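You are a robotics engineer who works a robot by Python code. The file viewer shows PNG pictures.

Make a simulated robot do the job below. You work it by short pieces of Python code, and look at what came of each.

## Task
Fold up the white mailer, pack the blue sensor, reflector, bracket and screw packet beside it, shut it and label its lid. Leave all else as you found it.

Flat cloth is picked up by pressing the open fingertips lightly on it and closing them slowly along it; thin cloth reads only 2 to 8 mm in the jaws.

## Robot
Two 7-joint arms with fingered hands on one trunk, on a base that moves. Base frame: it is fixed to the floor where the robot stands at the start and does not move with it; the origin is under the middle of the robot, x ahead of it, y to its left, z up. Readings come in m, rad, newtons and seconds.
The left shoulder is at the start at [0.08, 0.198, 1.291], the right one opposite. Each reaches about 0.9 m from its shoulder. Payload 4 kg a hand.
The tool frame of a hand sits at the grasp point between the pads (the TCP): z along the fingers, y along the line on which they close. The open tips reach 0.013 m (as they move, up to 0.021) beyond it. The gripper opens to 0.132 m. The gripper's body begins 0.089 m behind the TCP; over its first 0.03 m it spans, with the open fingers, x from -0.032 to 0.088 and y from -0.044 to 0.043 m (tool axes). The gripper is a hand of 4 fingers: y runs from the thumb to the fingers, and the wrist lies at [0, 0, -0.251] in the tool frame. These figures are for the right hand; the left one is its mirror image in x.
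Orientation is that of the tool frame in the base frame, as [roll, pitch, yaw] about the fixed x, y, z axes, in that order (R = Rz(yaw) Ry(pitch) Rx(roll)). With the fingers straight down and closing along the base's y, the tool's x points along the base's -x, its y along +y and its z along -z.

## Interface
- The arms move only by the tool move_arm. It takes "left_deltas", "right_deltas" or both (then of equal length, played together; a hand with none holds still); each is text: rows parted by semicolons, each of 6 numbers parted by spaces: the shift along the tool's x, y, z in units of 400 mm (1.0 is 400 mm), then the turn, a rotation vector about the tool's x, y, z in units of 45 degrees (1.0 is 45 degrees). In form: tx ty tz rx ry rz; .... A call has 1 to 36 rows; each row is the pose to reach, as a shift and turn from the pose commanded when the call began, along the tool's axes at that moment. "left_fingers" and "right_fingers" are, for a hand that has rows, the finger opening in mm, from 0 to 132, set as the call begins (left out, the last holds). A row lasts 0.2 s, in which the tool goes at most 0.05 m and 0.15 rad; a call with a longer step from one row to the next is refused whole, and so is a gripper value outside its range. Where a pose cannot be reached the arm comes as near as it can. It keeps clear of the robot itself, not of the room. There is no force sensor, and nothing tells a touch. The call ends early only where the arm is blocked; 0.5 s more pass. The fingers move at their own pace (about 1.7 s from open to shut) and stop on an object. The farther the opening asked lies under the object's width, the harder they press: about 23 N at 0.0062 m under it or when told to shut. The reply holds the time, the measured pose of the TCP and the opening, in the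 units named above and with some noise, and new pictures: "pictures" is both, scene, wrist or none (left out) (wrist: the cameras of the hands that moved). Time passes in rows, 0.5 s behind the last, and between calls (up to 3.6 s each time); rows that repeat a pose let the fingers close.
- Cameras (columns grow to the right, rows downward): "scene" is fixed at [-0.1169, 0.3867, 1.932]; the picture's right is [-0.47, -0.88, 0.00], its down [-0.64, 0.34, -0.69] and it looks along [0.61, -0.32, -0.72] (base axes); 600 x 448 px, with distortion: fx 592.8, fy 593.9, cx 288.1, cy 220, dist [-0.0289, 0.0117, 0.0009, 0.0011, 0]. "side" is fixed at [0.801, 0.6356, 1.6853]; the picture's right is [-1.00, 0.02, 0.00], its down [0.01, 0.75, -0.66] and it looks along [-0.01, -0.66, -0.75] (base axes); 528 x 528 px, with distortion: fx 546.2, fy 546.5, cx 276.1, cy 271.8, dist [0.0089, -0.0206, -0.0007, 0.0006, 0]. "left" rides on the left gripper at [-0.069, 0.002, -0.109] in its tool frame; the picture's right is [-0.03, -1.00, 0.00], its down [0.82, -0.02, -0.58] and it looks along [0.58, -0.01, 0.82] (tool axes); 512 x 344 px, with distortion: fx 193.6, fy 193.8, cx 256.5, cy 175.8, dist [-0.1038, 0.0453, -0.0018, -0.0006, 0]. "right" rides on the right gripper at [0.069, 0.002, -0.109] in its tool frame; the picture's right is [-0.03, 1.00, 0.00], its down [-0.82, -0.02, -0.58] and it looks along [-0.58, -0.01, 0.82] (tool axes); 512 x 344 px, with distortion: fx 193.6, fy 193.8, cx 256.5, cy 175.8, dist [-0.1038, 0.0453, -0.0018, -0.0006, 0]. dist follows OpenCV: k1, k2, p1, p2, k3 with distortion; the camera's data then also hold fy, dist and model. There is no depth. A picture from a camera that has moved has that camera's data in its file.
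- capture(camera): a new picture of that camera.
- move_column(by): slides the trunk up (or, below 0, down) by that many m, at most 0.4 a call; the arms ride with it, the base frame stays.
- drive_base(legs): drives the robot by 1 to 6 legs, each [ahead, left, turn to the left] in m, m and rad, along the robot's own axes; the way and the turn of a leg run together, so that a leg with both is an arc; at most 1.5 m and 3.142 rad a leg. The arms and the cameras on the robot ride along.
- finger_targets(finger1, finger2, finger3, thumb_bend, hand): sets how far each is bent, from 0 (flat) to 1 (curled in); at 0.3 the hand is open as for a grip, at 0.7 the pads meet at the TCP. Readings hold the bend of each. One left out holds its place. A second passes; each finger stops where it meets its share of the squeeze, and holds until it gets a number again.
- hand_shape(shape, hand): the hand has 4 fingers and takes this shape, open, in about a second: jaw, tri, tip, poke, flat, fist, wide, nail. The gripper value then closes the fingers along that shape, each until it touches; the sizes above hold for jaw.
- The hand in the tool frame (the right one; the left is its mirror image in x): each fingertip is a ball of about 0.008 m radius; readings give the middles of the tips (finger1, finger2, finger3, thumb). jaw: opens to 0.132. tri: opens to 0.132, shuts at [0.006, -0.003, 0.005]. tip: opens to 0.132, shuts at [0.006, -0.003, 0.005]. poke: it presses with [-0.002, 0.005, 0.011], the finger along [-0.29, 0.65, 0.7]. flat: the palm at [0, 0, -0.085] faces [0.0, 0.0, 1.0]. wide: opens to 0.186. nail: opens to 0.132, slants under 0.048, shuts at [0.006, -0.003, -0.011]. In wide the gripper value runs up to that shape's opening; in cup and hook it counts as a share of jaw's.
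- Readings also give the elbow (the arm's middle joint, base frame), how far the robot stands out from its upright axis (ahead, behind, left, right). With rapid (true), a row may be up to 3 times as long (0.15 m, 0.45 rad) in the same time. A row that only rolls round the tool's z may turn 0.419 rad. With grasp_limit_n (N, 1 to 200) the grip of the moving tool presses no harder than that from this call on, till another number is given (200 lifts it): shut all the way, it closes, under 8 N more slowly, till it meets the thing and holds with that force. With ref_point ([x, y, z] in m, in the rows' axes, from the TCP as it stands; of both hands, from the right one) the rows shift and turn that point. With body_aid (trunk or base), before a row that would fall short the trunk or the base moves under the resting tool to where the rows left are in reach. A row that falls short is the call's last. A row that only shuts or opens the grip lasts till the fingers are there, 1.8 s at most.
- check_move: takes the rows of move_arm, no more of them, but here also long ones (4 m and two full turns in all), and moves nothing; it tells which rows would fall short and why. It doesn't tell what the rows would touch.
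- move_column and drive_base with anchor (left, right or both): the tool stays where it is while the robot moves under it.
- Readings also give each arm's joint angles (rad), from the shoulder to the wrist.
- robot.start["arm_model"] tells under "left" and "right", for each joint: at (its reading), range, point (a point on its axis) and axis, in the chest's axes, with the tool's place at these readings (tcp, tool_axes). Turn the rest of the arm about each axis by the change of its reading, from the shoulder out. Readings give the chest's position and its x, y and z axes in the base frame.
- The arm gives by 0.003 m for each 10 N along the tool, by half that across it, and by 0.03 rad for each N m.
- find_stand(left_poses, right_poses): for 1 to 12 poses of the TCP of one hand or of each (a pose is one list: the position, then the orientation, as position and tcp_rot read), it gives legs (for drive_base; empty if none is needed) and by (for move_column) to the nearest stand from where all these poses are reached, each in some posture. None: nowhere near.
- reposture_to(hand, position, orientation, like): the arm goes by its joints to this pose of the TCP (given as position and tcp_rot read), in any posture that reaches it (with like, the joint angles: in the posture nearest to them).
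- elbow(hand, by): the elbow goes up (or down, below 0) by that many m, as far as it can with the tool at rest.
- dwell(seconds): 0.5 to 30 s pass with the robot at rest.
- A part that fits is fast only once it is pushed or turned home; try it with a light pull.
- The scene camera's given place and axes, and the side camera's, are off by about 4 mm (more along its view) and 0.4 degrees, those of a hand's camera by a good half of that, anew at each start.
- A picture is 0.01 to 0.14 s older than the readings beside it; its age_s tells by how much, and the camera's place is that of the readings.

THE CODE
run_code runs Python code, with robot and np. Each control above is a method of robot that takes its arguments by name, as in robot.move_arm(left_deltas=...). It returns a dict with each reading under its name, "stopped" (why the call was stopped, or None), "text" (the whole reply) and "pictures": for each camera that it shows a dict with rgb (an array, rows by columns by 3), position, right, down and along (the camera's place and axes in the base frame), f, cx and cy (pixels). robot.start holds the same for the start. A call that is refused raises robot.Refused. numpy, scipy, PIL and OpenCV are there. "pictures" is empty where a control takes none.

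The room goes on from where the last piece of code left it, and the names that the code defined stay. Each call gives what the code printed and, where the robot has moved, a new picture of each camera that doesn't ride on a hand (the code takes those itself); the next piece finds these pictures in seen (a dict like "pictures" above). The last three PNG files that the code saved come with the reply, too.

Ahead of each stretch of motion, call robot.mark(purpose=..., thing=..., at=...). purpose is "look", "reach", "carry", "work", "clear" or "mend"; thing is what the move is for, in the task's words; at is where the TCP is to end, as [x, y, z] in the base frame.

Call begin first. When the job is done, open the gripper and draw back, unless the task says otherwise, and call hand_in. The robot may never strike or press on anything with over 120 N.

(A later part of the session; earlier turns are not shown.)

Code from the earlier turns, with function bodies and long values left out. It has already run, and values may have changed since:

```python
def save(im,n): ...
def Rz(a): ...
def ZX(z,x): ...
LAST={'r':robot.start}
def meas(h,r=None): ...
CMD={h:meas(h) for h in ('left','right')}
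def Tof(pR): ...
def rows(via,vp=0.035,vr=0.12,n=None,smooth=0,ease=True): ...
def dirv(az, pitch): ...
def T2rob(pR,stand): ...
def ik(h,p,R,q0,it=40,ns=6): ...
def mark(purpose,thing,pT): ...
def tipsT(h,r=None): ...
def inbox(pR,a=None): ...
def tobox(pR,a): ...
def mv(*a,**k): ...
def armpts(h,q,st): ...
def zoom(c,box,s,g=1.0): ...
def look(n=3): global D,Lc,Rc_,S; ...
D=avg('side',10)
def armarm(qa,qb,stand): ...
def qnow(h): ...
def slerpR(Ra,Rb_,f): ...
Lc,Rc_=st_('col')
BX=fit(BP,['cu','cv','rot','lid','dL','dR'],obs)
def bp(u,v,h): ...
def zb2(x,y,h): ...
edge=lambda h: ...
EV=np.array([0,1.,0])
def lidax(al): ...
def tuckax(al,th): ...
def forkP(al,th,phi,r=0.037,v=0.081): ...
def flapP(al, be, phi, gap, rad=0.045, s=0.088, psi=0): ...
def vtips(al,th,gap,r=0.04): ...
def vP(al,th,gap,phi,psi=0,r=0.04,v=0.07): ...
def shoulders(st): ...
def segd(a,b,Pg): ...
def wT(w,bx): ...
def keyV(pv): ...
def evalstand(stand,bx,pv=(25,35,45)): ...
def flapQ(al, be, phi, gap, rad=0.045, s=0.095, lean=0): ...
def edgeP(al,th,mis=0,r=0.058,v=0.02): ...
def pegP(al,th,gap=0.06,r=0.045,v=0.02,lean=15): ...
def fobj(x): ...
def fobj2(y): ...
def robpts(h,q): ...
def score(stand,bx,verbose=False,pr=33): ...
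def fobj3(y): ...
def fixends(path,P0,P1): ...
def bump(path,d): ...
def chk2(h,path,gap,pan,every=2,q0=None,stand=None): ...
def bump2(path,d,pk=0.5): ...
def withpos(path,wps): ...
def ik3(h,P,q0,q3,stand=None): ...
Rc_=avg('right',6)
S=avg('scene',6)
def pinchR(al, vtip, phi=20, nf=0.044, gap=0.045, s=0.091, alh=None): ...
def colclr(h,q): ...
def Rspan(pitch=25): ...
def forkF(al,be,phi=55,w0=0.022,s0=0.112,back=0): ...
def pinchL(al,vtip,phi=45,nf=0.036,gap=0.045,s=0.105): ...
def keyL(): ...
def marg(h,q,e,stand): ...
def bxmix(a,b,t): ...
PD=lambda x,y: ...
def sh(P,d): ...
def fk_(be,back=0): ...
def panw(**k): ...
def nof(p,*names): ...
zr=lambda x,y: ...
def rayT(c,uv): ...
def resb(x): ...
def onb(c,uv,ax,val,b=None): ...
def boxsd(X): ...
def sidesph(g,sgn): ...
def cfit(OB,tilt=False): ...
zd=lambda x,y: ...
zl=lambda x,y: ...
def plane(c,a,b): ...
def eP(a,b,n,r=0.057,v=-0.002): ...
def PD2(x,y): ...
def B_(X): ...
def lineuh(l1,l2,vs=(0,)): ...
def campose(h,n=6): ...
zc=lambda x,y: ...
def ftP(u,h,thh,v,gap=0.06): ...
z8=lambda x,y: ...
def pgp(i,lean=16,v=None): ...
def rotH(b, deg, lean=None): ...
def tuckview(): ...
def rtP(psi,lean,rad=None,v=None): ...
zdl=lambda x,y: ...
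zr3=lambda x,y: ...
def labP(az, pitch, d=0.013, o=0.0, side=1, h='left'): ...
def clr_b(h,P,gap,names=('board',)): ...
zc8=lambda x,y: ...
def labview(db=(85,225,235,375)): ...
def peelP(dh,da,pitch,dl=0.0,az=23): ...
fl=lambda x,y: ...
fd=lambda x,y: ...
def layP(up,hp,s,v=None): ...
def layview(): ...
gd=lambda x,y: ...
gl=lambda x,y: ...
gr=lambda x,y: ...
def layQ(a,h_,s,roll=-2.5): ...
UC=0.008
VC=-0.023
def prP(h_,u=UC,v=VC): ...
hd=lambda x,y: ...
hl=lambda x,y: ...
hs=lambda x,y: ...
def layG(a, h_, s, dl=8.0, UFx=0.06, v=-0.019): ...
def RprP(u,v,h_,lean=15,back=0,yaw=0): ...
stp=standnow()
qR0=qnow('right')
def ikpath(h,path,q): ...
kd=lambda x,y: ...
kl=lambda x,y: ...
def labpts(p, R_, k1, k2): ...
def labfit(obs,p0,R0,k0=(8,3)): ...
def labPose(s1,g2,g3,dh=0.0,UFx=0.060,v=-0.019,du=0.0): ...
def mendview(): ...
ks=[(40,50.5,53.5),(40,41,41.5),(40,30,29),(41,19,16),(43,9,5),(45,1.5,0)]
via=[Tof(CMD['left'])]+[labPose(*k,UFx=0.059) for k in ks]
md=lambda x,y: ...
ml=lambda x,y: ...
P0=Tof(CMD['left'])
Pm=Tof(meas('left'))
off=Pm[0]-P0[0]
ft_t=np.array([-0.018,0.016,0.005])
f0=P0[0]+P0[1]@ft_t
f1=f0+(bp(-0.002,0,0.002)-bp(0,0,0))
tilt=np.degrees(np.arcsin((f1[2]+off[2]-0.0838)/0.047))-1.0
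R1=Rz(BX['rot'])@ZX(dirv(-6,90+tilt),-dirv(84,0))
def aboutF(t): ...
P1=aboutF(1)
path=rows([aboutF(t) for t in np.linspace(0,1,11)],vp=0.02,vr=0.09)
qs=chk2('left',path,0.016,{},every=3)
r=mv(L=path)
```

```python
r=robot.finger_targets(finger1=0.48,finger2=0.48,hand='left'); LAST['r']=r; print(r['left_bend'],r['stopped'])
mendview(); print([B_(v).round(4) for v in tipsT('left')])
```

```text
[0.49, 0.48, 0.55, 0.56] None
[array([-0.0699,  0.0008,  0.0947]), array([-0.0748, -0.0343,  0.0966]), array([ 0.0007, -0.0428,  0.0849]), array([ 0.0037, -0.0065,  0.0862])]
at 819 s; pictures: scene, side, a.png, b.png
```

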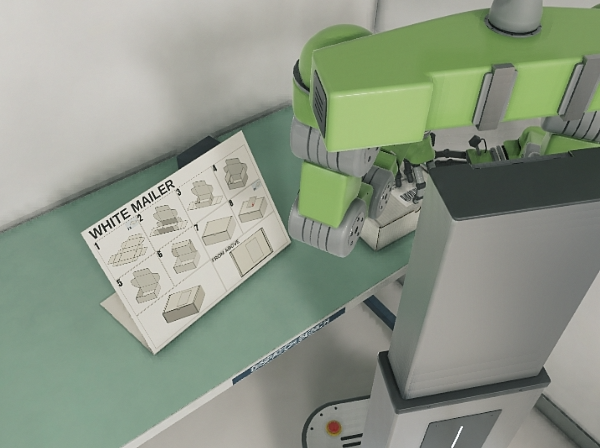

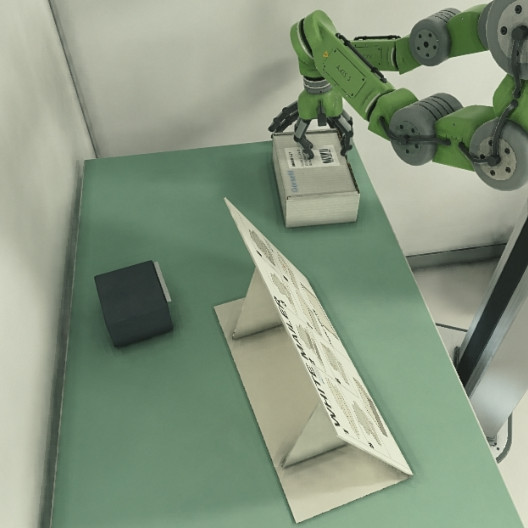

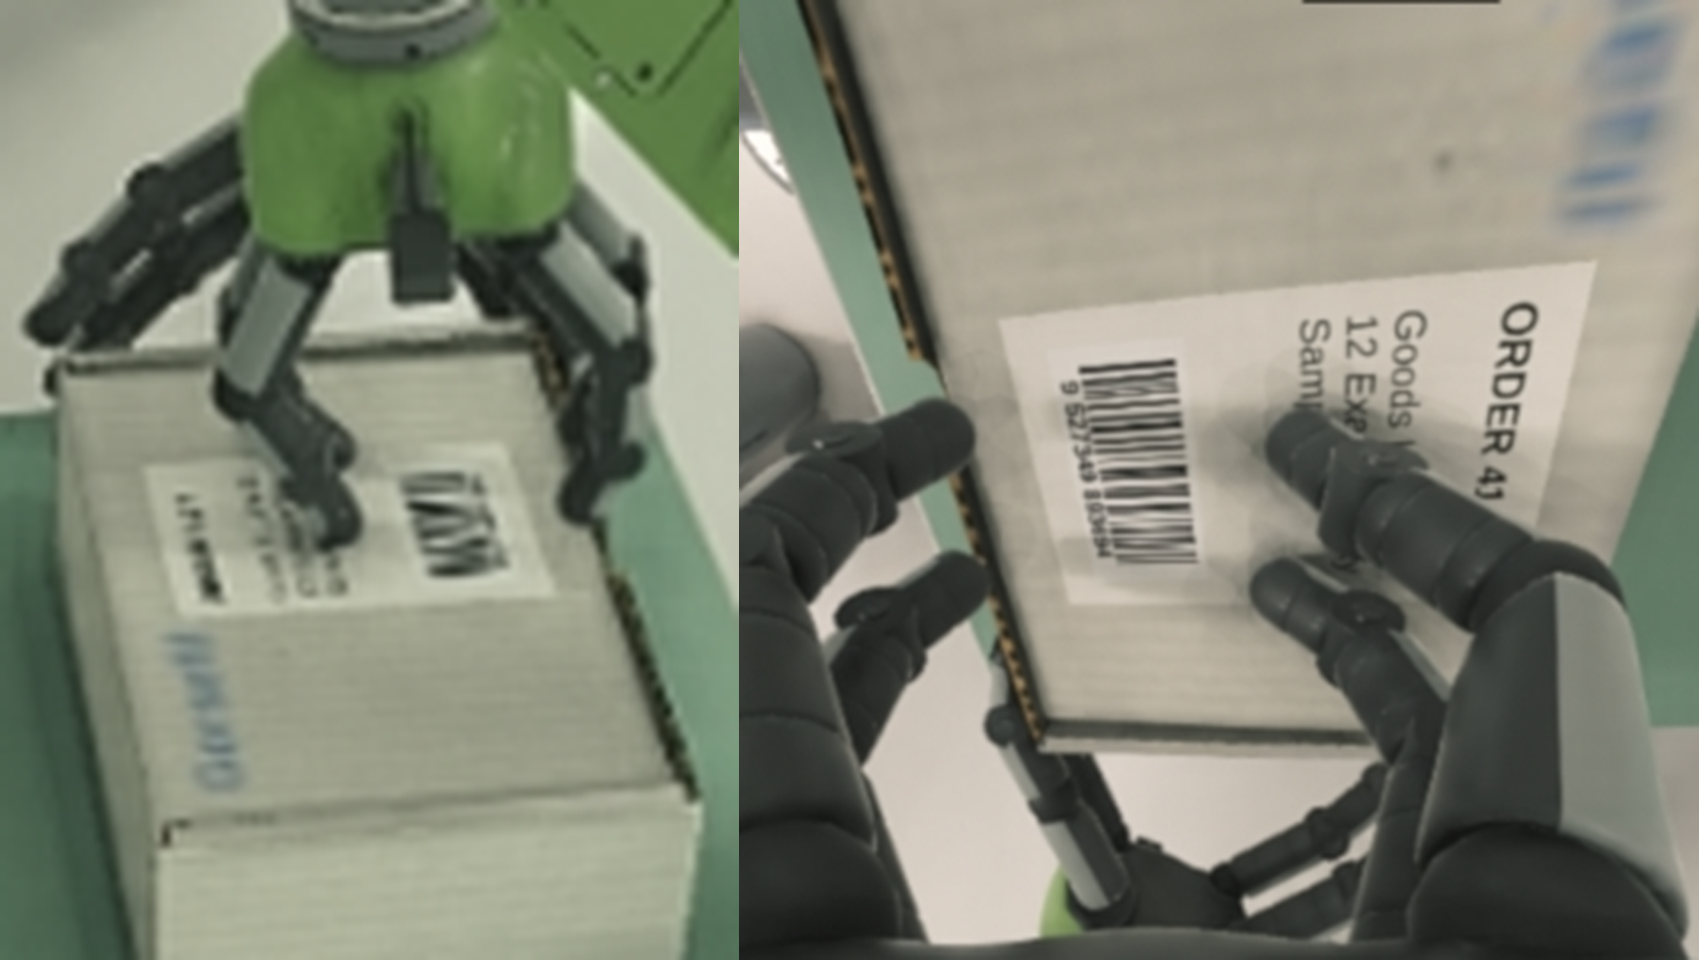

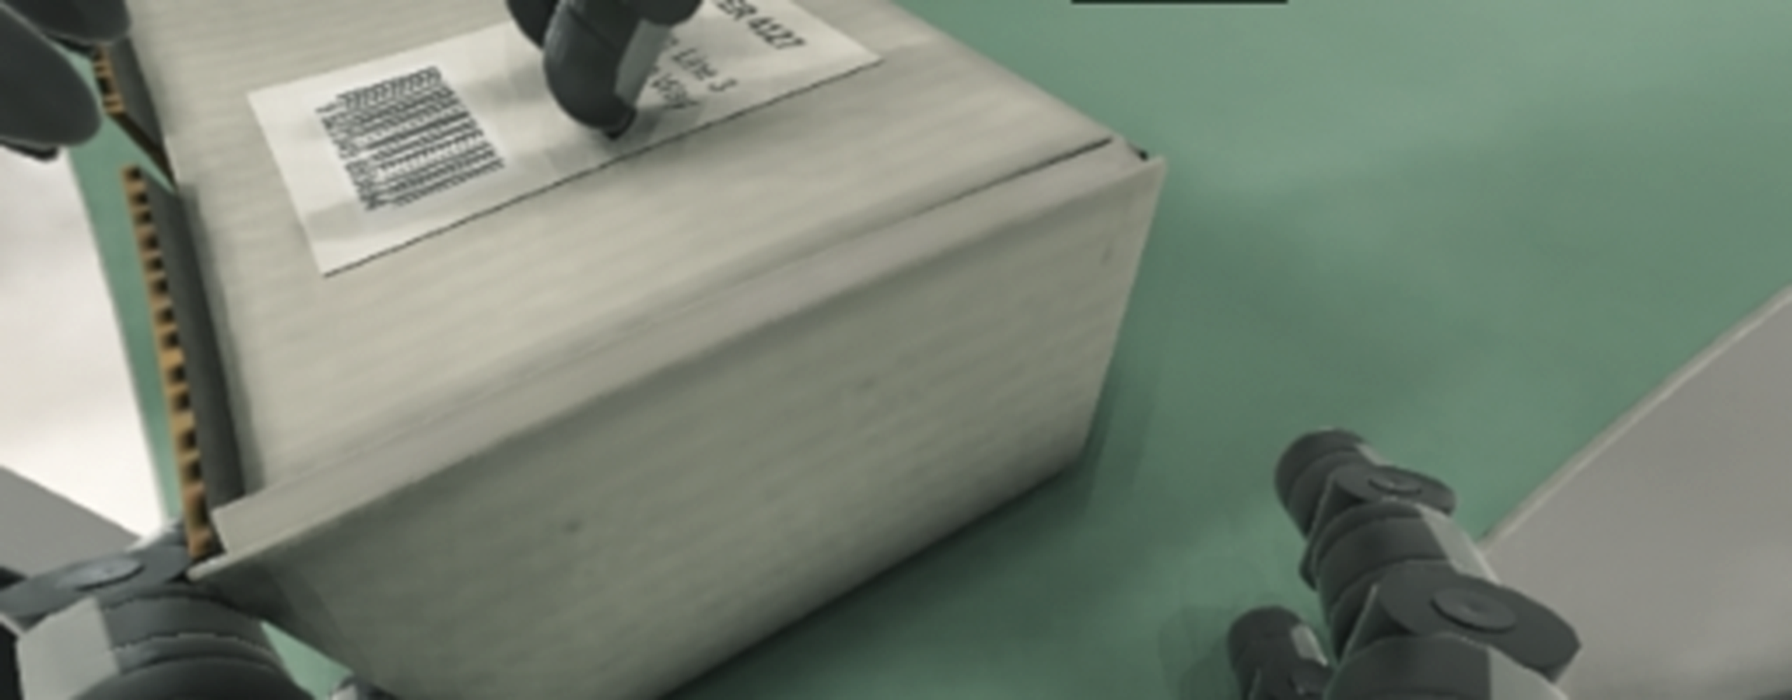

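```python
P0=Tof(CMD['left']); dz=lambda P,d:(P[0]+np.array([0,0,d]),P[1])
r=mv(L=[dz(P0,-0.002),dz(P0,-0.0035),dz(P0,-0.0035)])
print([B_(v).round(4) for v in tipsT('left')])
r=mv(L=[dz(P0,0.001),dz(P0,0.006)])
mendview(); print([B_(v).round(4) for v in tipsT('left')])
```

```text
TEXT ["left joints allow a turn about the tool's z of: [2.094, -4.538]"]
rows 3 clock 820.3
left T [ 0.0005 -0.0509  0.0941] err mm [ 0.4 -0.2  1.9] deg [-0.  -0.7 -0.3] open 0.0586 q [-0.679, -0.119, 1.101, 0.812, 1.009, -2.384, -1.276]
[array([-0.0687, -0.0003,  0.0933]), array([-0.0738, -0.0354,  0.0951]), array([ 0.0009, -0.0436,  0.0846]), array([ 0.0041, -0.0072,  0.0854])]
TEXT ["left joints allow a turn about the tool's z of: [2.094, -4.538]"]
rows 2 clock 821.2
left T [-0.0003 -0.0487  0.0994] err mm [-0.4  2.  -2.3] deg [ 0.1 -0.1  0. ] open 0.0589 q [-0.677, -0.119, 1.107, 0.827, 1.049, -2.431, -1.241]
[array([-0.07  ,  0.0016,  0.099 ]), array([-0.0748, -0.0336,  0.1008]), array([-0.0015, -0.0412,  0.0903]), array([ 0.0034, -0.0054,  0.0901])]
at 821 s; pictures: scene, side, a.png, b.png
```

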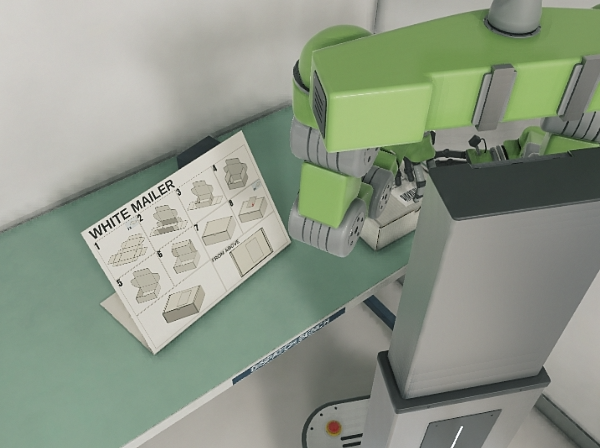

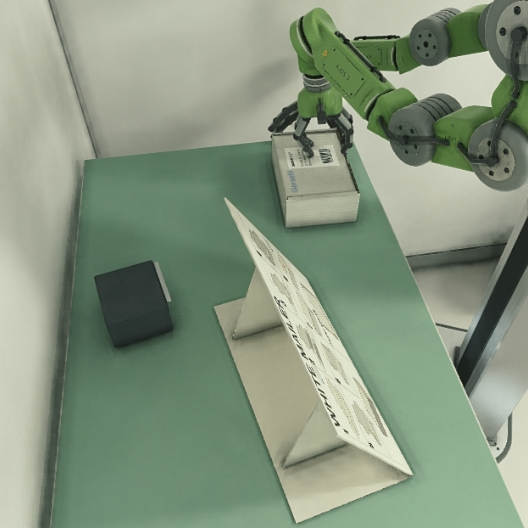

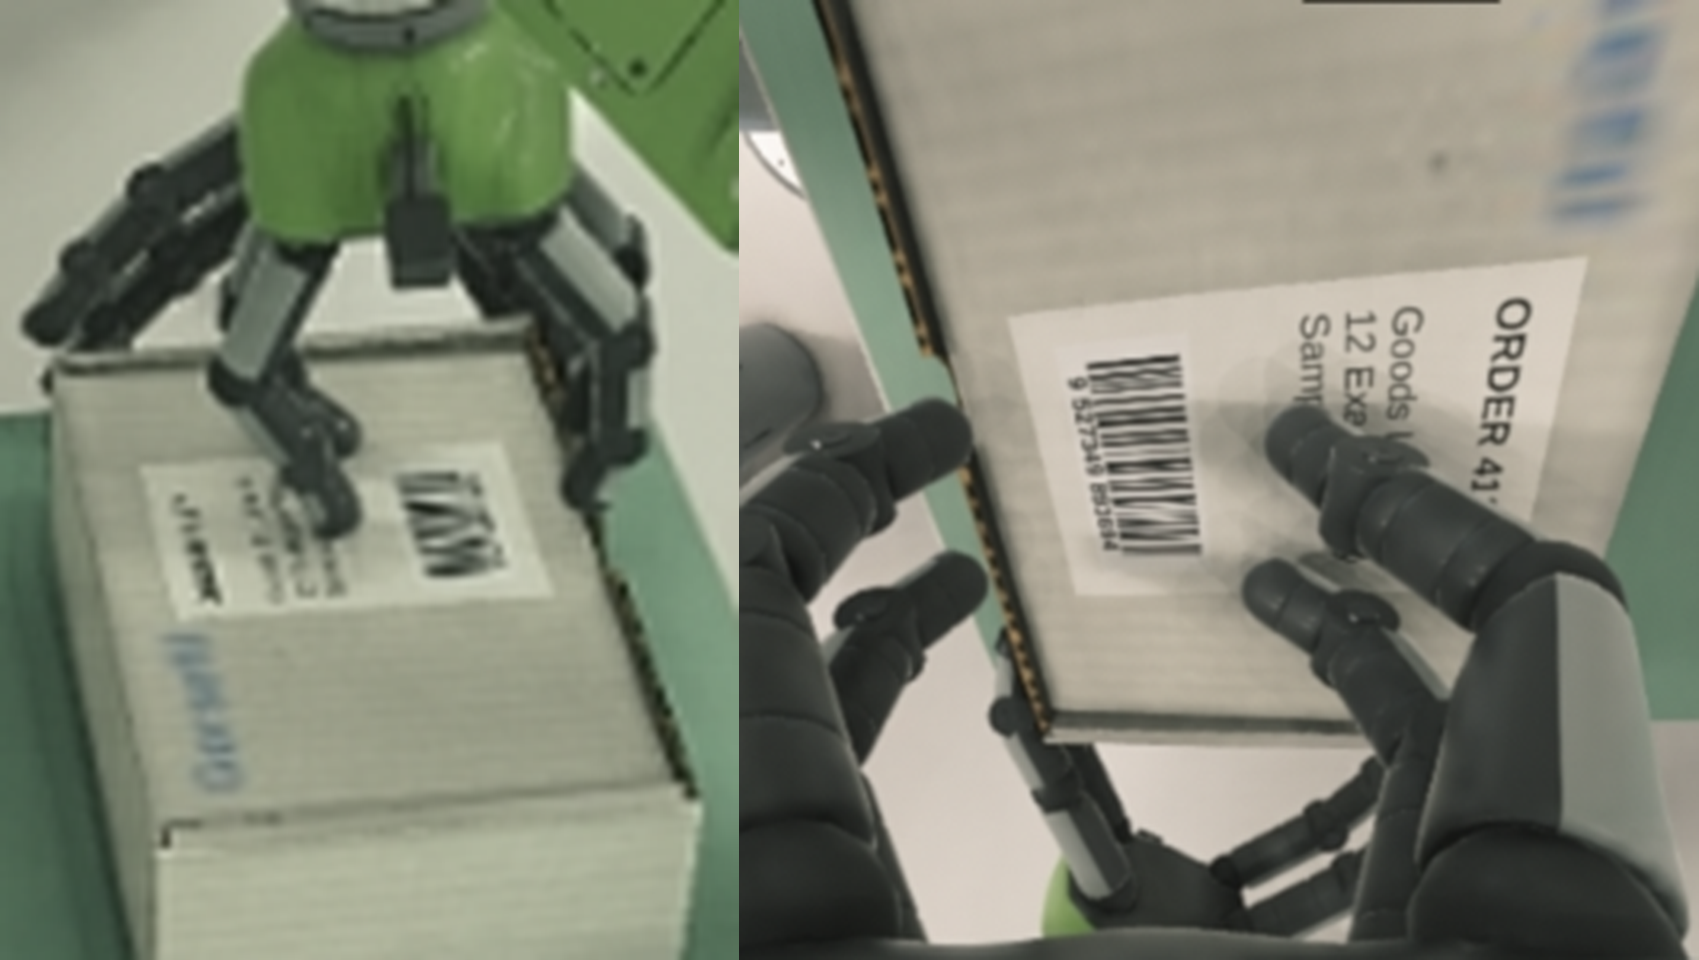

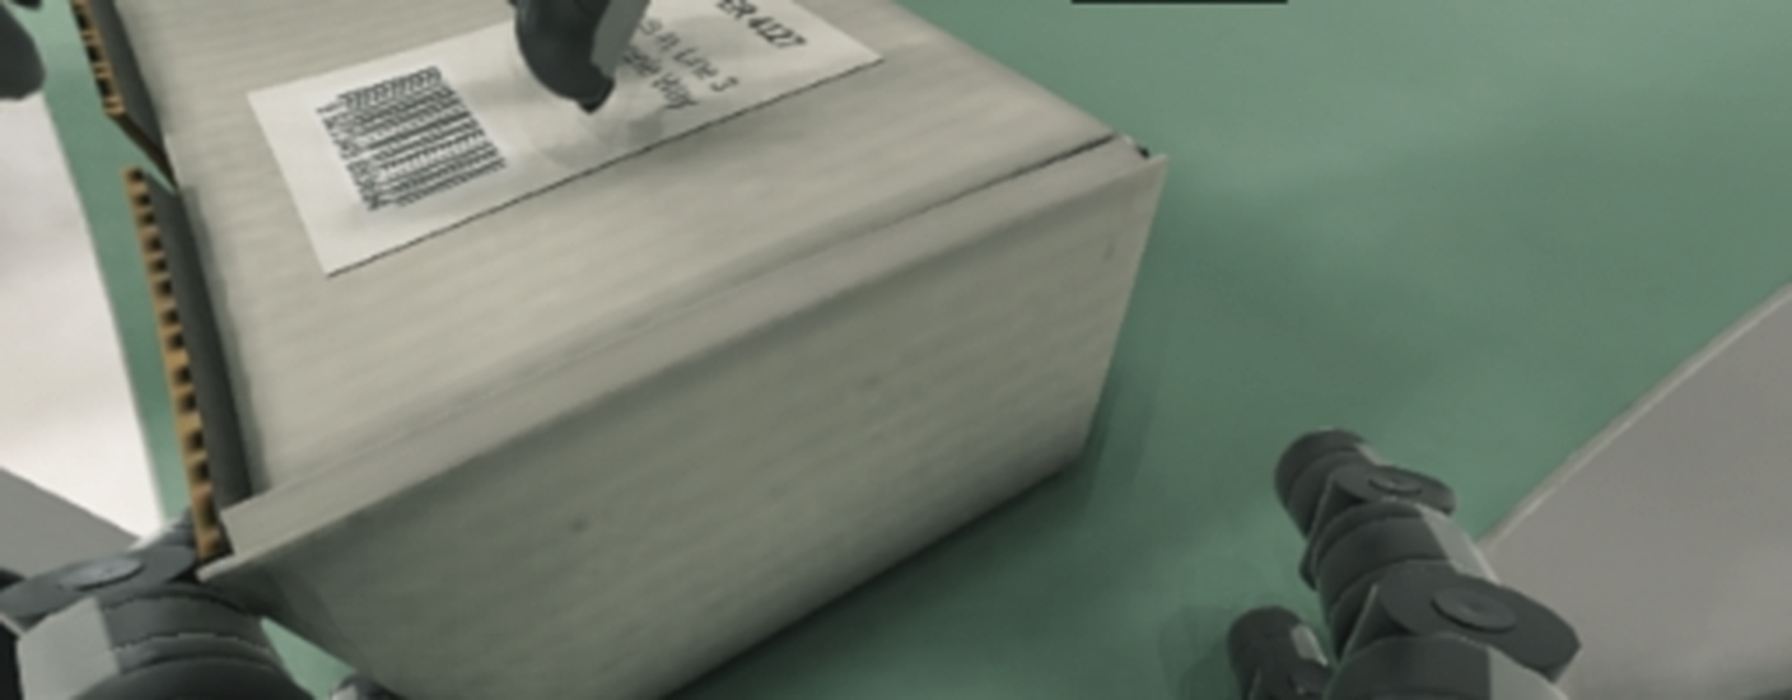

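```python
print(BX)
print(Tof(CMD['left']) if 'left' in CMD else CMD.keys())
```

```text
{'F': 89, 'cu': np.float64(0.030393380410847385), 'cv': np.float64(-0.0318391662781824), 'rot': np.float64(-6.97455580599813), 'dz': 0, 'eFL': 90, 'eFR': 90, 'oR': 90, 'dR': 93, 'B': 88, 'eBR': 90, 'lid': 93, 'rx': 0, 'ry': 0, 'dL': 93, 'eBL': 90, 'oL': 90, 'iL': 180, 'kL': 0, 'iR': 180, 'tuck': 89, 'kR': 0}
(array([ 0.0001, -0.0507,  0.1017]), array([[-0.2245, -0.9647, -0.1374],
       [-0.9745,  0.2223,  0.0317],
       [-0.    ,  0.141 , -0.99  ]]))
at 821 s; pictures: none, as the robot has not moved
```

```python
look(5)
save(np.hstack([zoom(S,(280,40,500,260),4.3),zoom(D,(200,50,400,270),4.3)]),'a.png')
save(np.hstack([zoom(Lc,(0,0,512,344),1.9),zoom(Rc_,(0,0,512,344),1.9)]),'b.png')
print([np.round(B_(t),4) for t in tipsT('left')])
print([np.round(B_(t),4) for t in tipsT('right')])
print(tobox(Tof(CMD['left']),BX), tobox(Tof(meas('left')),BX))
print(UC,VC)
```

```text
[array([-0.07  ,  0.0016,  0.099 ]), array([-0.0748, -0.0336,  0.1008]), array([-0.0015, -0.0412,  0.0903]), array([ 0.0034, -0.0054,  0.0901])]
[array([ 0.0757, -0.1675,  0.0506]), array([ 0.0694, -0.1822,  0.0182]), array([-0.0876, -0.1052,  0.0244]), array([-0.0846, -0.0938,  0.0609])]
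(array([-0.0278, -0.0224,  0.1017]), array([[-0.1045, -0.9846, -0.1402],
       [-0.9945,  0.1035,  0.0147],
       [-0.    ,  0.141 , -0.99  ]])) (array([-0.0284, -0.0205,  0.0994]), array([[-0.1041, -0.9848, -0.1392],
       [-0.9946,  0.1027,  0.0166],
       [-0.002 ,  0.1401, -0.9901]]))
0.008 -0.023
at 821 s; pictures: a.png, b.png
```

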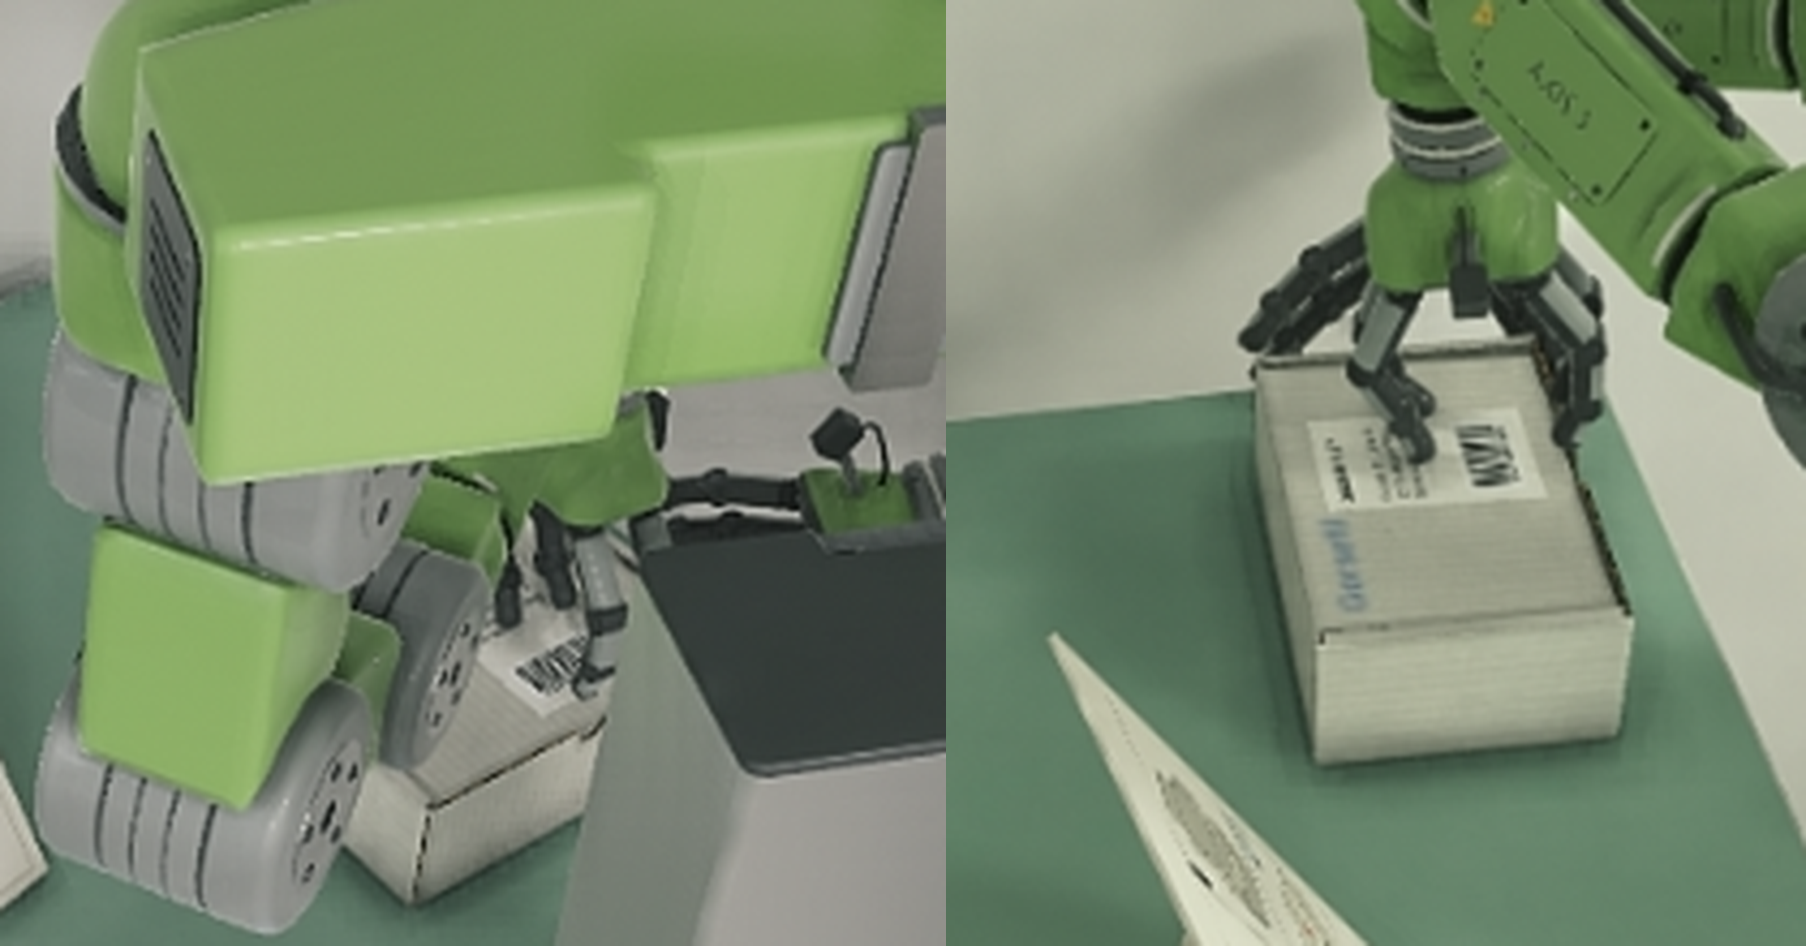

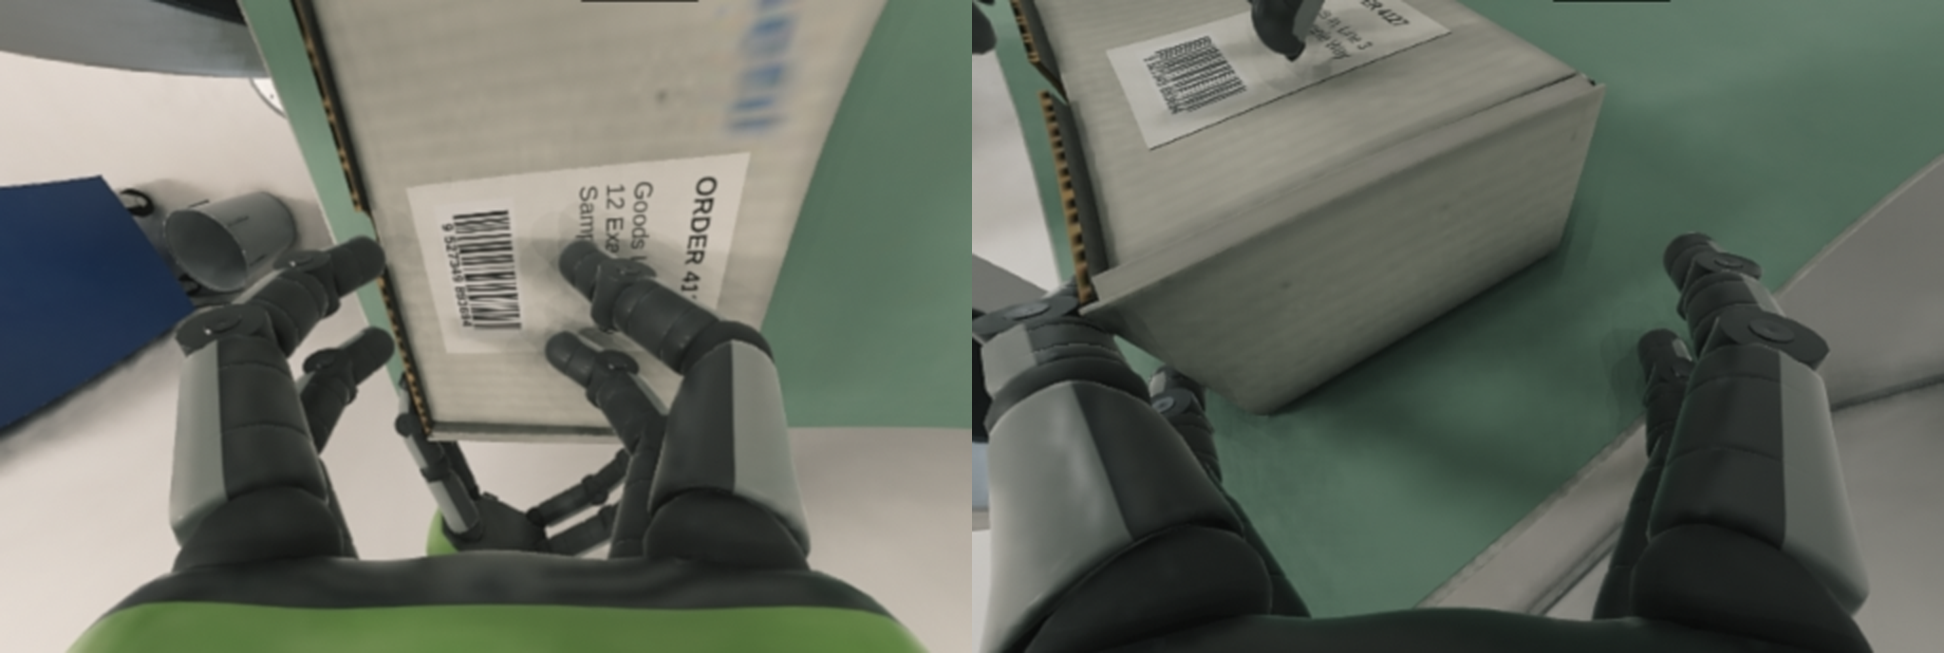

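```python
for uv in [(407,187),(751,153),(445,352)]:
    print('L',onb(Lc,np.array(uv)/1.9-0.5+0.5/1.9,2,0.077,BX))
for uv in [(1106-972,48),(1149-972,149),(1451-972,32)]:
    print('R',onb(Rc_,np.array(uv)/1.9-0.5+0.5/1.9,2,0.077,BX))
# tips in tool frame
Pm=Tof(meas('left'))
tt=[Pm[1].T@(t-Pm[0]) for t in tipsT('left')]
print(np.round(tt,4))
def tips_at(P): return np.array([B_(P[0]+P[1]@t) for t in tt])
Rb=Rz(-3.5)@ZX([0,0,-1.0],-EV)
print(Rb)
P=inbox((np.array([0.003,-0.020,0.095]),Rb))
print(np.round(tips_at(P),4))
```

```text
L [-0.0584  0.019   0.077 ]
L [0.0563 0.025  0.077 ]
L [-0.0551 -0.0561  0.077 ]
R [-0.066  0.032  0.077]
R [-0.061  -0.0523  0.077 ]
R [ 0.0651 -0.0372  0.077 ]
[[-0.0176  0.0431  0.0065]
 [ 0.0179  0.0445  0.0048]
 [ 0.0178 -0.0299  0.0049]
 [-0.0183 -0.0311  0.005 ]]
[[-0.061  -0.9981  0.    ]
 [-0.9981  0.061   0.    ]
 [ 0.      0.     -1.    ]]
[[-0.0389  0.0002  0.0885]
 [-0.0425 -0.0351  0.0902]
 [ 0.0318 -0.0396  0.0901]
 [ 0.0352 -0.0036  0.09  ]]
at 821 s; pictures: none, as the robot has not moved
```

```python
P0=Tof(CMD['left'])
for yaw in (2.0,0.0,-3.5):
    Rb=Rz(yaw)@ZX([0,0,-1.0],-EV)
    PA=inbox((np.array([0.004,-0.0185,0.101]),Rb)); PB=inbox((np.array([0.004,-0.0185,0.0895]),Rb))
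    path=rows([P0,PA,PB],0.012,0.05)
    q=qnow('left')
    for P in path:
        q,e=ik('left',*T2rob(P,stp),q)
    print(yaw,len(path),marg('left',q,e,stp)[1]); print(np.round(tips_at(PB),4))
print(marg('left',qnow('left'),e,stp)[1])
```

```text
2.0 7 e0.000 [-0.7, -0.1, 0.9, 1.0, 0.9, -2.3, -1.2] d0.48 col0.18 {}
[[-0.0397 -0.0024  0.083 ]
 [-0.0398 -0.0379  0.0847]
 [ 0.0345 -0.0352  0.0846]
 [ 0.0344  0.0009  0.0845]]
0.0 7 e0.000 [-0.7, -0.1, 0.9, 1.0, 0.9, -2.3, -1.2] d0.48 col0.18 {}
[[-0.0391 -0.0009  0.083 ]
 [-0.0405 -0.0364  0.0847]
 [ 0.0339 -0.0363  0.0846]
 [ 0.0351 -0.0002  0.0845]]
-3.5 6 e0.000 [-0.7, -0.1, 0.9, 1.0, 0.9, -2.3, -1.3] d0.48 col0.18 {}
[[-0.0379  0.0017  0.083 ]
 [-0.0415 -0.0336  0.0847]
 [ 0.0328 -0.0381  0.0846]
 [ 0.0362 -0.0021  0.0845]]
e0.000 [-0.7, -0.1, 1.1, 0.8, 1.0, -2.4, -1.2] d0.48 col0.18 {}
at 821 s; pictures: none, as the robot has not moved
```

```python
Rb=Rz(1.0)@ZX([0,0,-1.0],-EV)
PA=inbox((np.array([0.003,-0.0185,0.102]),Rb)); PB=inbox((np.array([0.003,-0.0185,0.0895]),Rb))
path=rows([P0,PA],0.012,0.05)+[dz(PB,0.007),dz(PB,0.003),PB,PB]
mark('work','label',PB[0])
r=mv(L=path)
print(r['stopped'],np.round(tobox(Tof(meas('left')),BX)[0],4))
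print([np.round(B_(t),4) for t in tipsT('left')])
print([np.round(B_(t),4) for t in tipsT('right')])
look(4)
save(np.hstack([zoom(S,(280,40,500,260),4.3),zoom(D,(200,50,400,270),4.3)]),'a.png')
save(np.hstack([zoom(Lc,(0,0,512,344),1.9),zoom(Rc_,(0,0,512,344),1.9)]),'b.png')
```

```text
TEXT ["left joints allow a turn about the tool's z of: [1.92, -4.363]"]
rows 10 clock 823.7
left T [ 0.031  -0.0493  0.0922] err mm [-0.1  1.3  2.7] deg [ 0.  -0.5  0.1] open 0.06 q [-0.677, -0.133, 1.04, 0.929, 0.838, -2.307, -1.236]
None [ 0.0027 -0.0173  0.0922]
[array([-0.0417, -0.0005,  0.0865]), array([-0.0414, -0.036 ,  0.087 ]), array([ 0.0336, -0.0346,  0.0875]), array([0.0342, 0.0017, 0.0869])]
[array([ 0.0754, -0.1672,  0.0506]), array([ 0.0691, -0.182 ,  0.0182]), array([-0.0881, -0.1052,  0.0244]), array([-0.0851, -0.0938,  0.0609])]
at 824 s; pictures: scene, side, a.png, b.png
```

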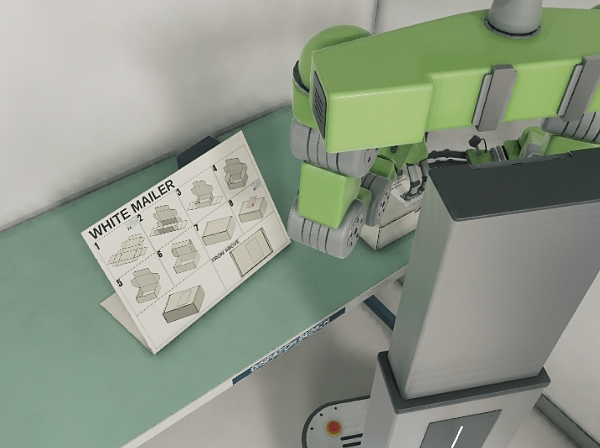

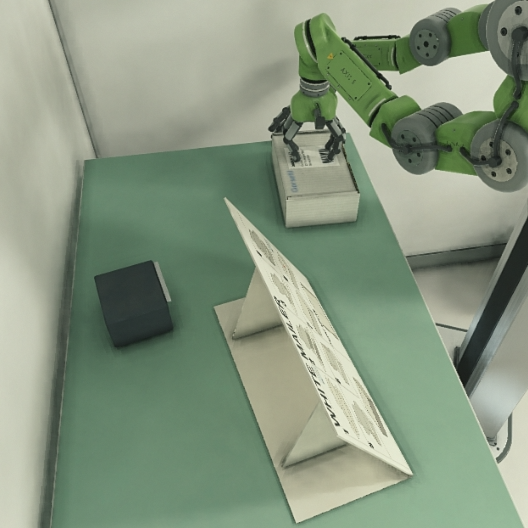

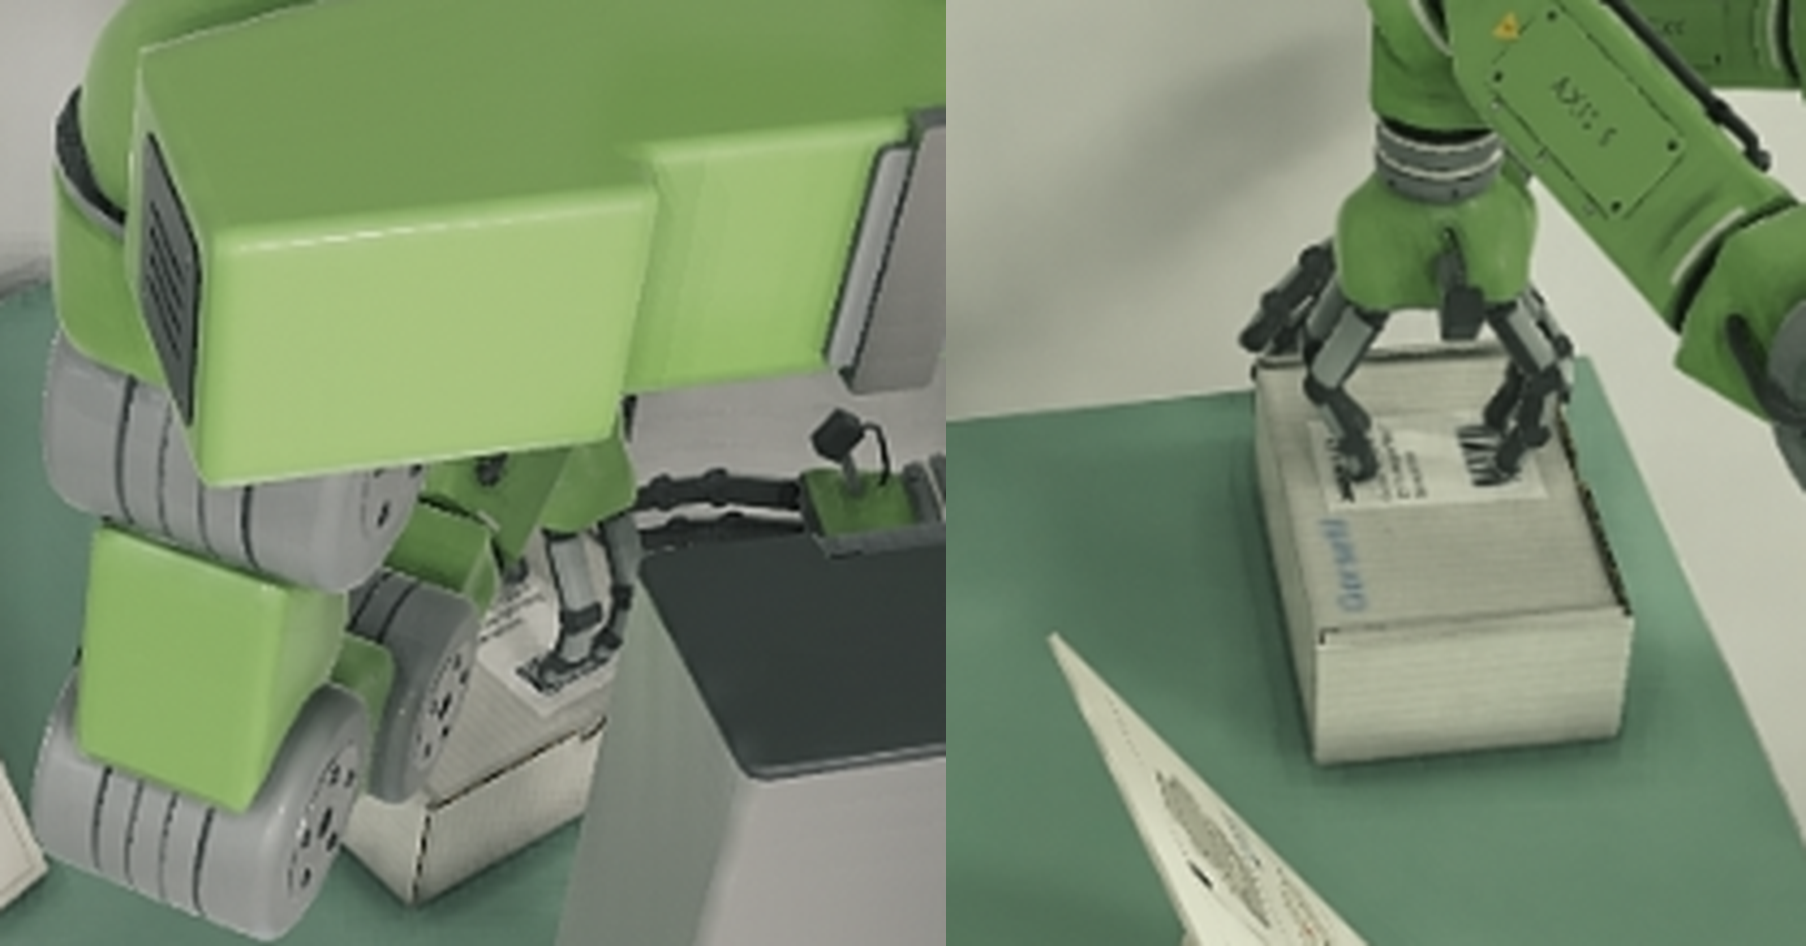

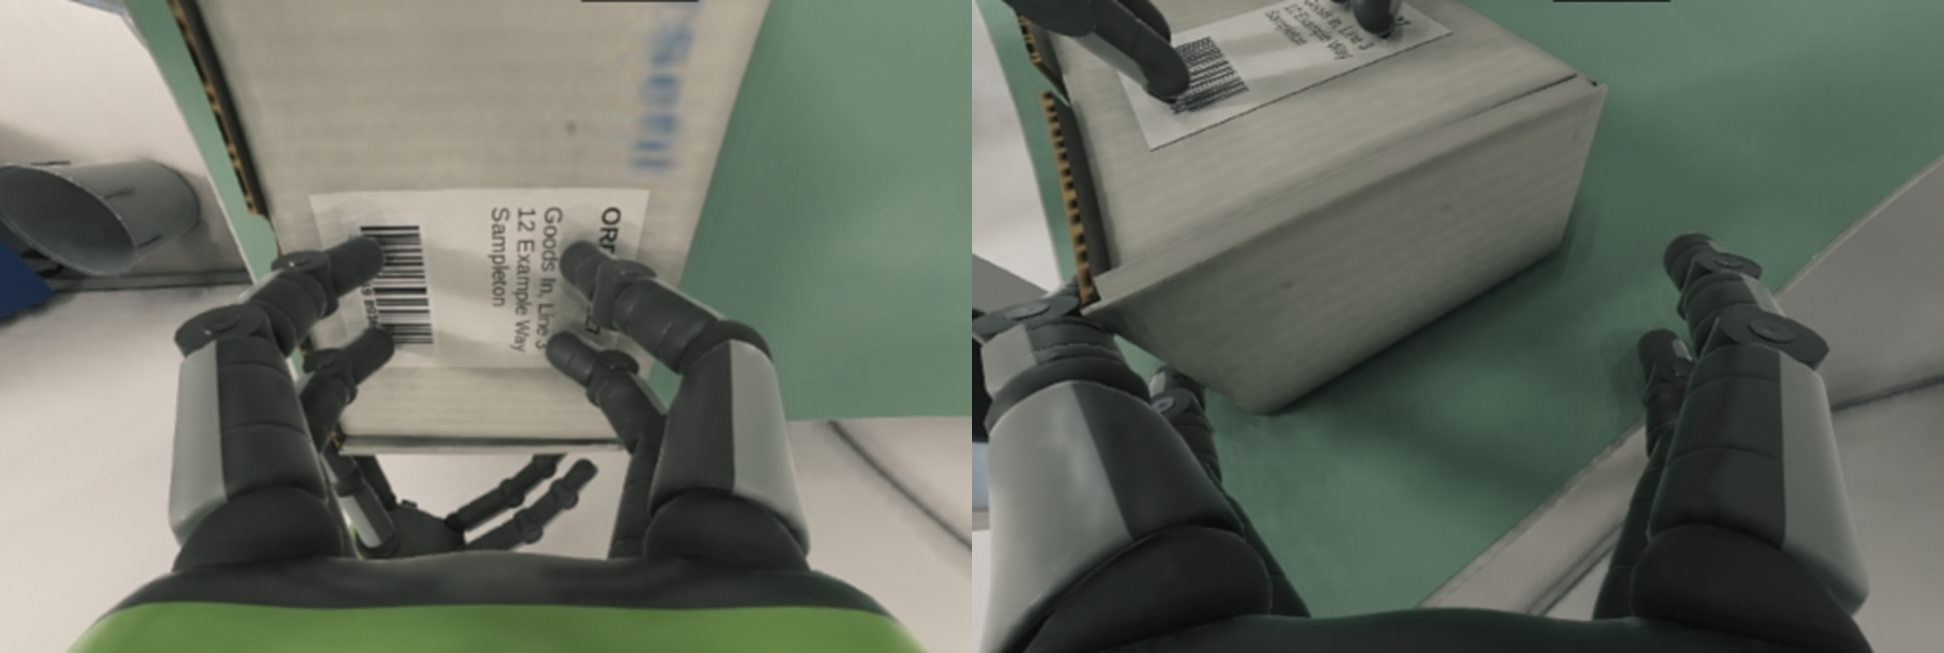

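```python
print(LAST['r']['text'])
PL0=Tof(CMD['left']); PR0=Tof(CMD['right'])
print(PL0,PR0)
print(np.round(armpts('right',qnow('right'),stp),3))
print(np.round(armpts('left',qnow('left'),stp),3))
```

```text
clock: 823.7
left_position: [0.7081, -0.3637, 0.9447]
left_tcp_rot: [-3.133, 0.001, -1.488]
left_opening: 0.06
left_shape: fingers
left_bend: [0.48, 0.48, 0.56, 0.57]
left_fingertips: [[-0.0176, 0.0442, 0.0053], [0.0179, 0.0445, 0.0048], [0.0179, -0.0305, 0.0049], [-0.0184, -0.0318, 0.0056]]
left_joint angles: [-0.677, -0.133, 1.04, 0.929, 0.838, -2.307, -1.236]
left_elbow: [0.5347, -0.1087, 1.1575]
right_position: [0.718, -0.4862, 0.8894]
right_tcp_rot: [-3.14, -1.12, 1.105]
right_opening: 0.1627
right_shape: fingers
right_bend: [0.29, 0.28, 0.06, 0.0]
right_fingertips: [[0.0177, 0.0746, 0.005], [-0.0184, 0.0766, 0.0048], [-0.0186, -0.0978, -0.0095], [0.0192, -0.101, -0.0152]]
right_joint angles: [0.546, -0.063, 0.909, 0.36, 1.754, -2.147, 0.244]
right_elbow: [0.4357, -0.4833, 1.1415]
left joints allow a turn about the tool's z of: [1.92, -4.363]
trunk travel left (down, up): [-0.807, 0.033]
robot x, y, heading: [0.3285, -0.167, -0.3]
stands out: [0.556, 0.275, 0.293, 0.466]
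chest position: [0.3284, -0.1677, 1.3935]
chest axes: [[0.9549, -0.2969, -0.0012], [0.2969, 0.9549, 0.0009], [0.0008, -0.0012, 1.0]]
(array([ 0.0311, -0.0506,  0.0895]), array([[-0.1041, -0.9946,  0.    ],
       [-0.9946,  0.1041,  0.    ],
       [ 0.    ,  0.    , -1.    ]])) (array([ 0.0212, -0.1732,  0.036 ]), array([[ 0.2644,  0.7976,  0.5421],
       [ 0.3497, -0.6031,  0.7169],
       [ 0.8988, -0.    , -0.4384]]))
[[-0.328  0.001  0.643]
 [-0.328  0.001  0.542]
 [-0.333  0.01   0.375]
 [-0.256 -0.119  0.291]
 [-0.216 -0.186  0.222]
 [-0.117 -0.352  0.149]
 [-0.078 -0.302  0.118]]
[[-0.144  0.351  0.642]
 [-0.144  0.351  0.542]
 [-0.152  0.371  0.376]
 [-0.091  0.229  0.301]
 [-0.05   0.134  0.292]
 [ 0.03  -0.05   0.347]
 [ 0.03  -0.05   0.277]]
at 824 s; pictures: none, as the robot has not moved
```

```python
d=Rz(BX['rot']+3)@np.array([-0.009,-0.008,0.0])
PL1=dz(PL0,0.036); PR1=(PR0[0]+d+[0,0,0.006],PR0[1])
Lp=[dz(PL0,x) for x in (0.005,0.012,0.024,0.036)]
Rp=[(PR0[0]+d*f+np.array([0,0,0.006])*f*f,PR0[1]) for f in (0.2,0.5,0.8,1.0)]
mark('clear','label and mailer',PL1[0])
r=mv(L=Lp,R=Rp)
print([np.round(B_(t),4) for t in tipsT('left')])
print([np.round(B_(t),4) for t in tipsT('right')])
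look(5)
save(np.hstack([zoom(S,(280,40,500,260),4.3),zoom(D,(200,50,400,270),4.3)]),'a.png')
save(np.hstack([zoom(Lc,(0,0,512,344),1.9),zoom(Rc_,(0,0,512,344),1.9)]),'b.png')
save(zoom(Rc_,(0,0,360,200),5,1.2),'c.png')
```

```text
TEXT ["left joints allow a turn about the tool's z of: [2.094, -4.363]", "right joints allow a turn about the tool's z of: [2.793, -3.491]"]
rows 4 clock 824.9
left T [ 0.0306 -0.0488  0.1242] err mm [-0.5  1.7 -1.3] deg [ 0.3 -0.2  0.1] open 0.0603 q [-0.677, -0.152, 1.154, 0.888, 0.922, -2.424, -1.155]
right T [ 0.0101 -0.1785  0.0423] err mm [-1.6  2.1  0.3] deg [ 0.2 -0.1 -0.3] open 0.1627 q [0.574, -0.073, 0.942, 0.349, 1.77, -2.192, 0.267]
[array([-0.0422, -0.    ,  0.1188]), array([-0.0419, -0.0355,  0.1192]), array([ 0.0331, -0.0341,  0.1193]), array([0.033 , 0.0014, 0.1192])]
[array([ 0.0682, -0.1752,  0.056 ]), array([ 0.0618, -0.1899,  0.0236]), array([-0.0951, -0.1129,  0.0298]), array([-0.0921, -0.1015,  0.0663])]
at 825 s; pictures: scene, side, a.png, b.png, c.png
```

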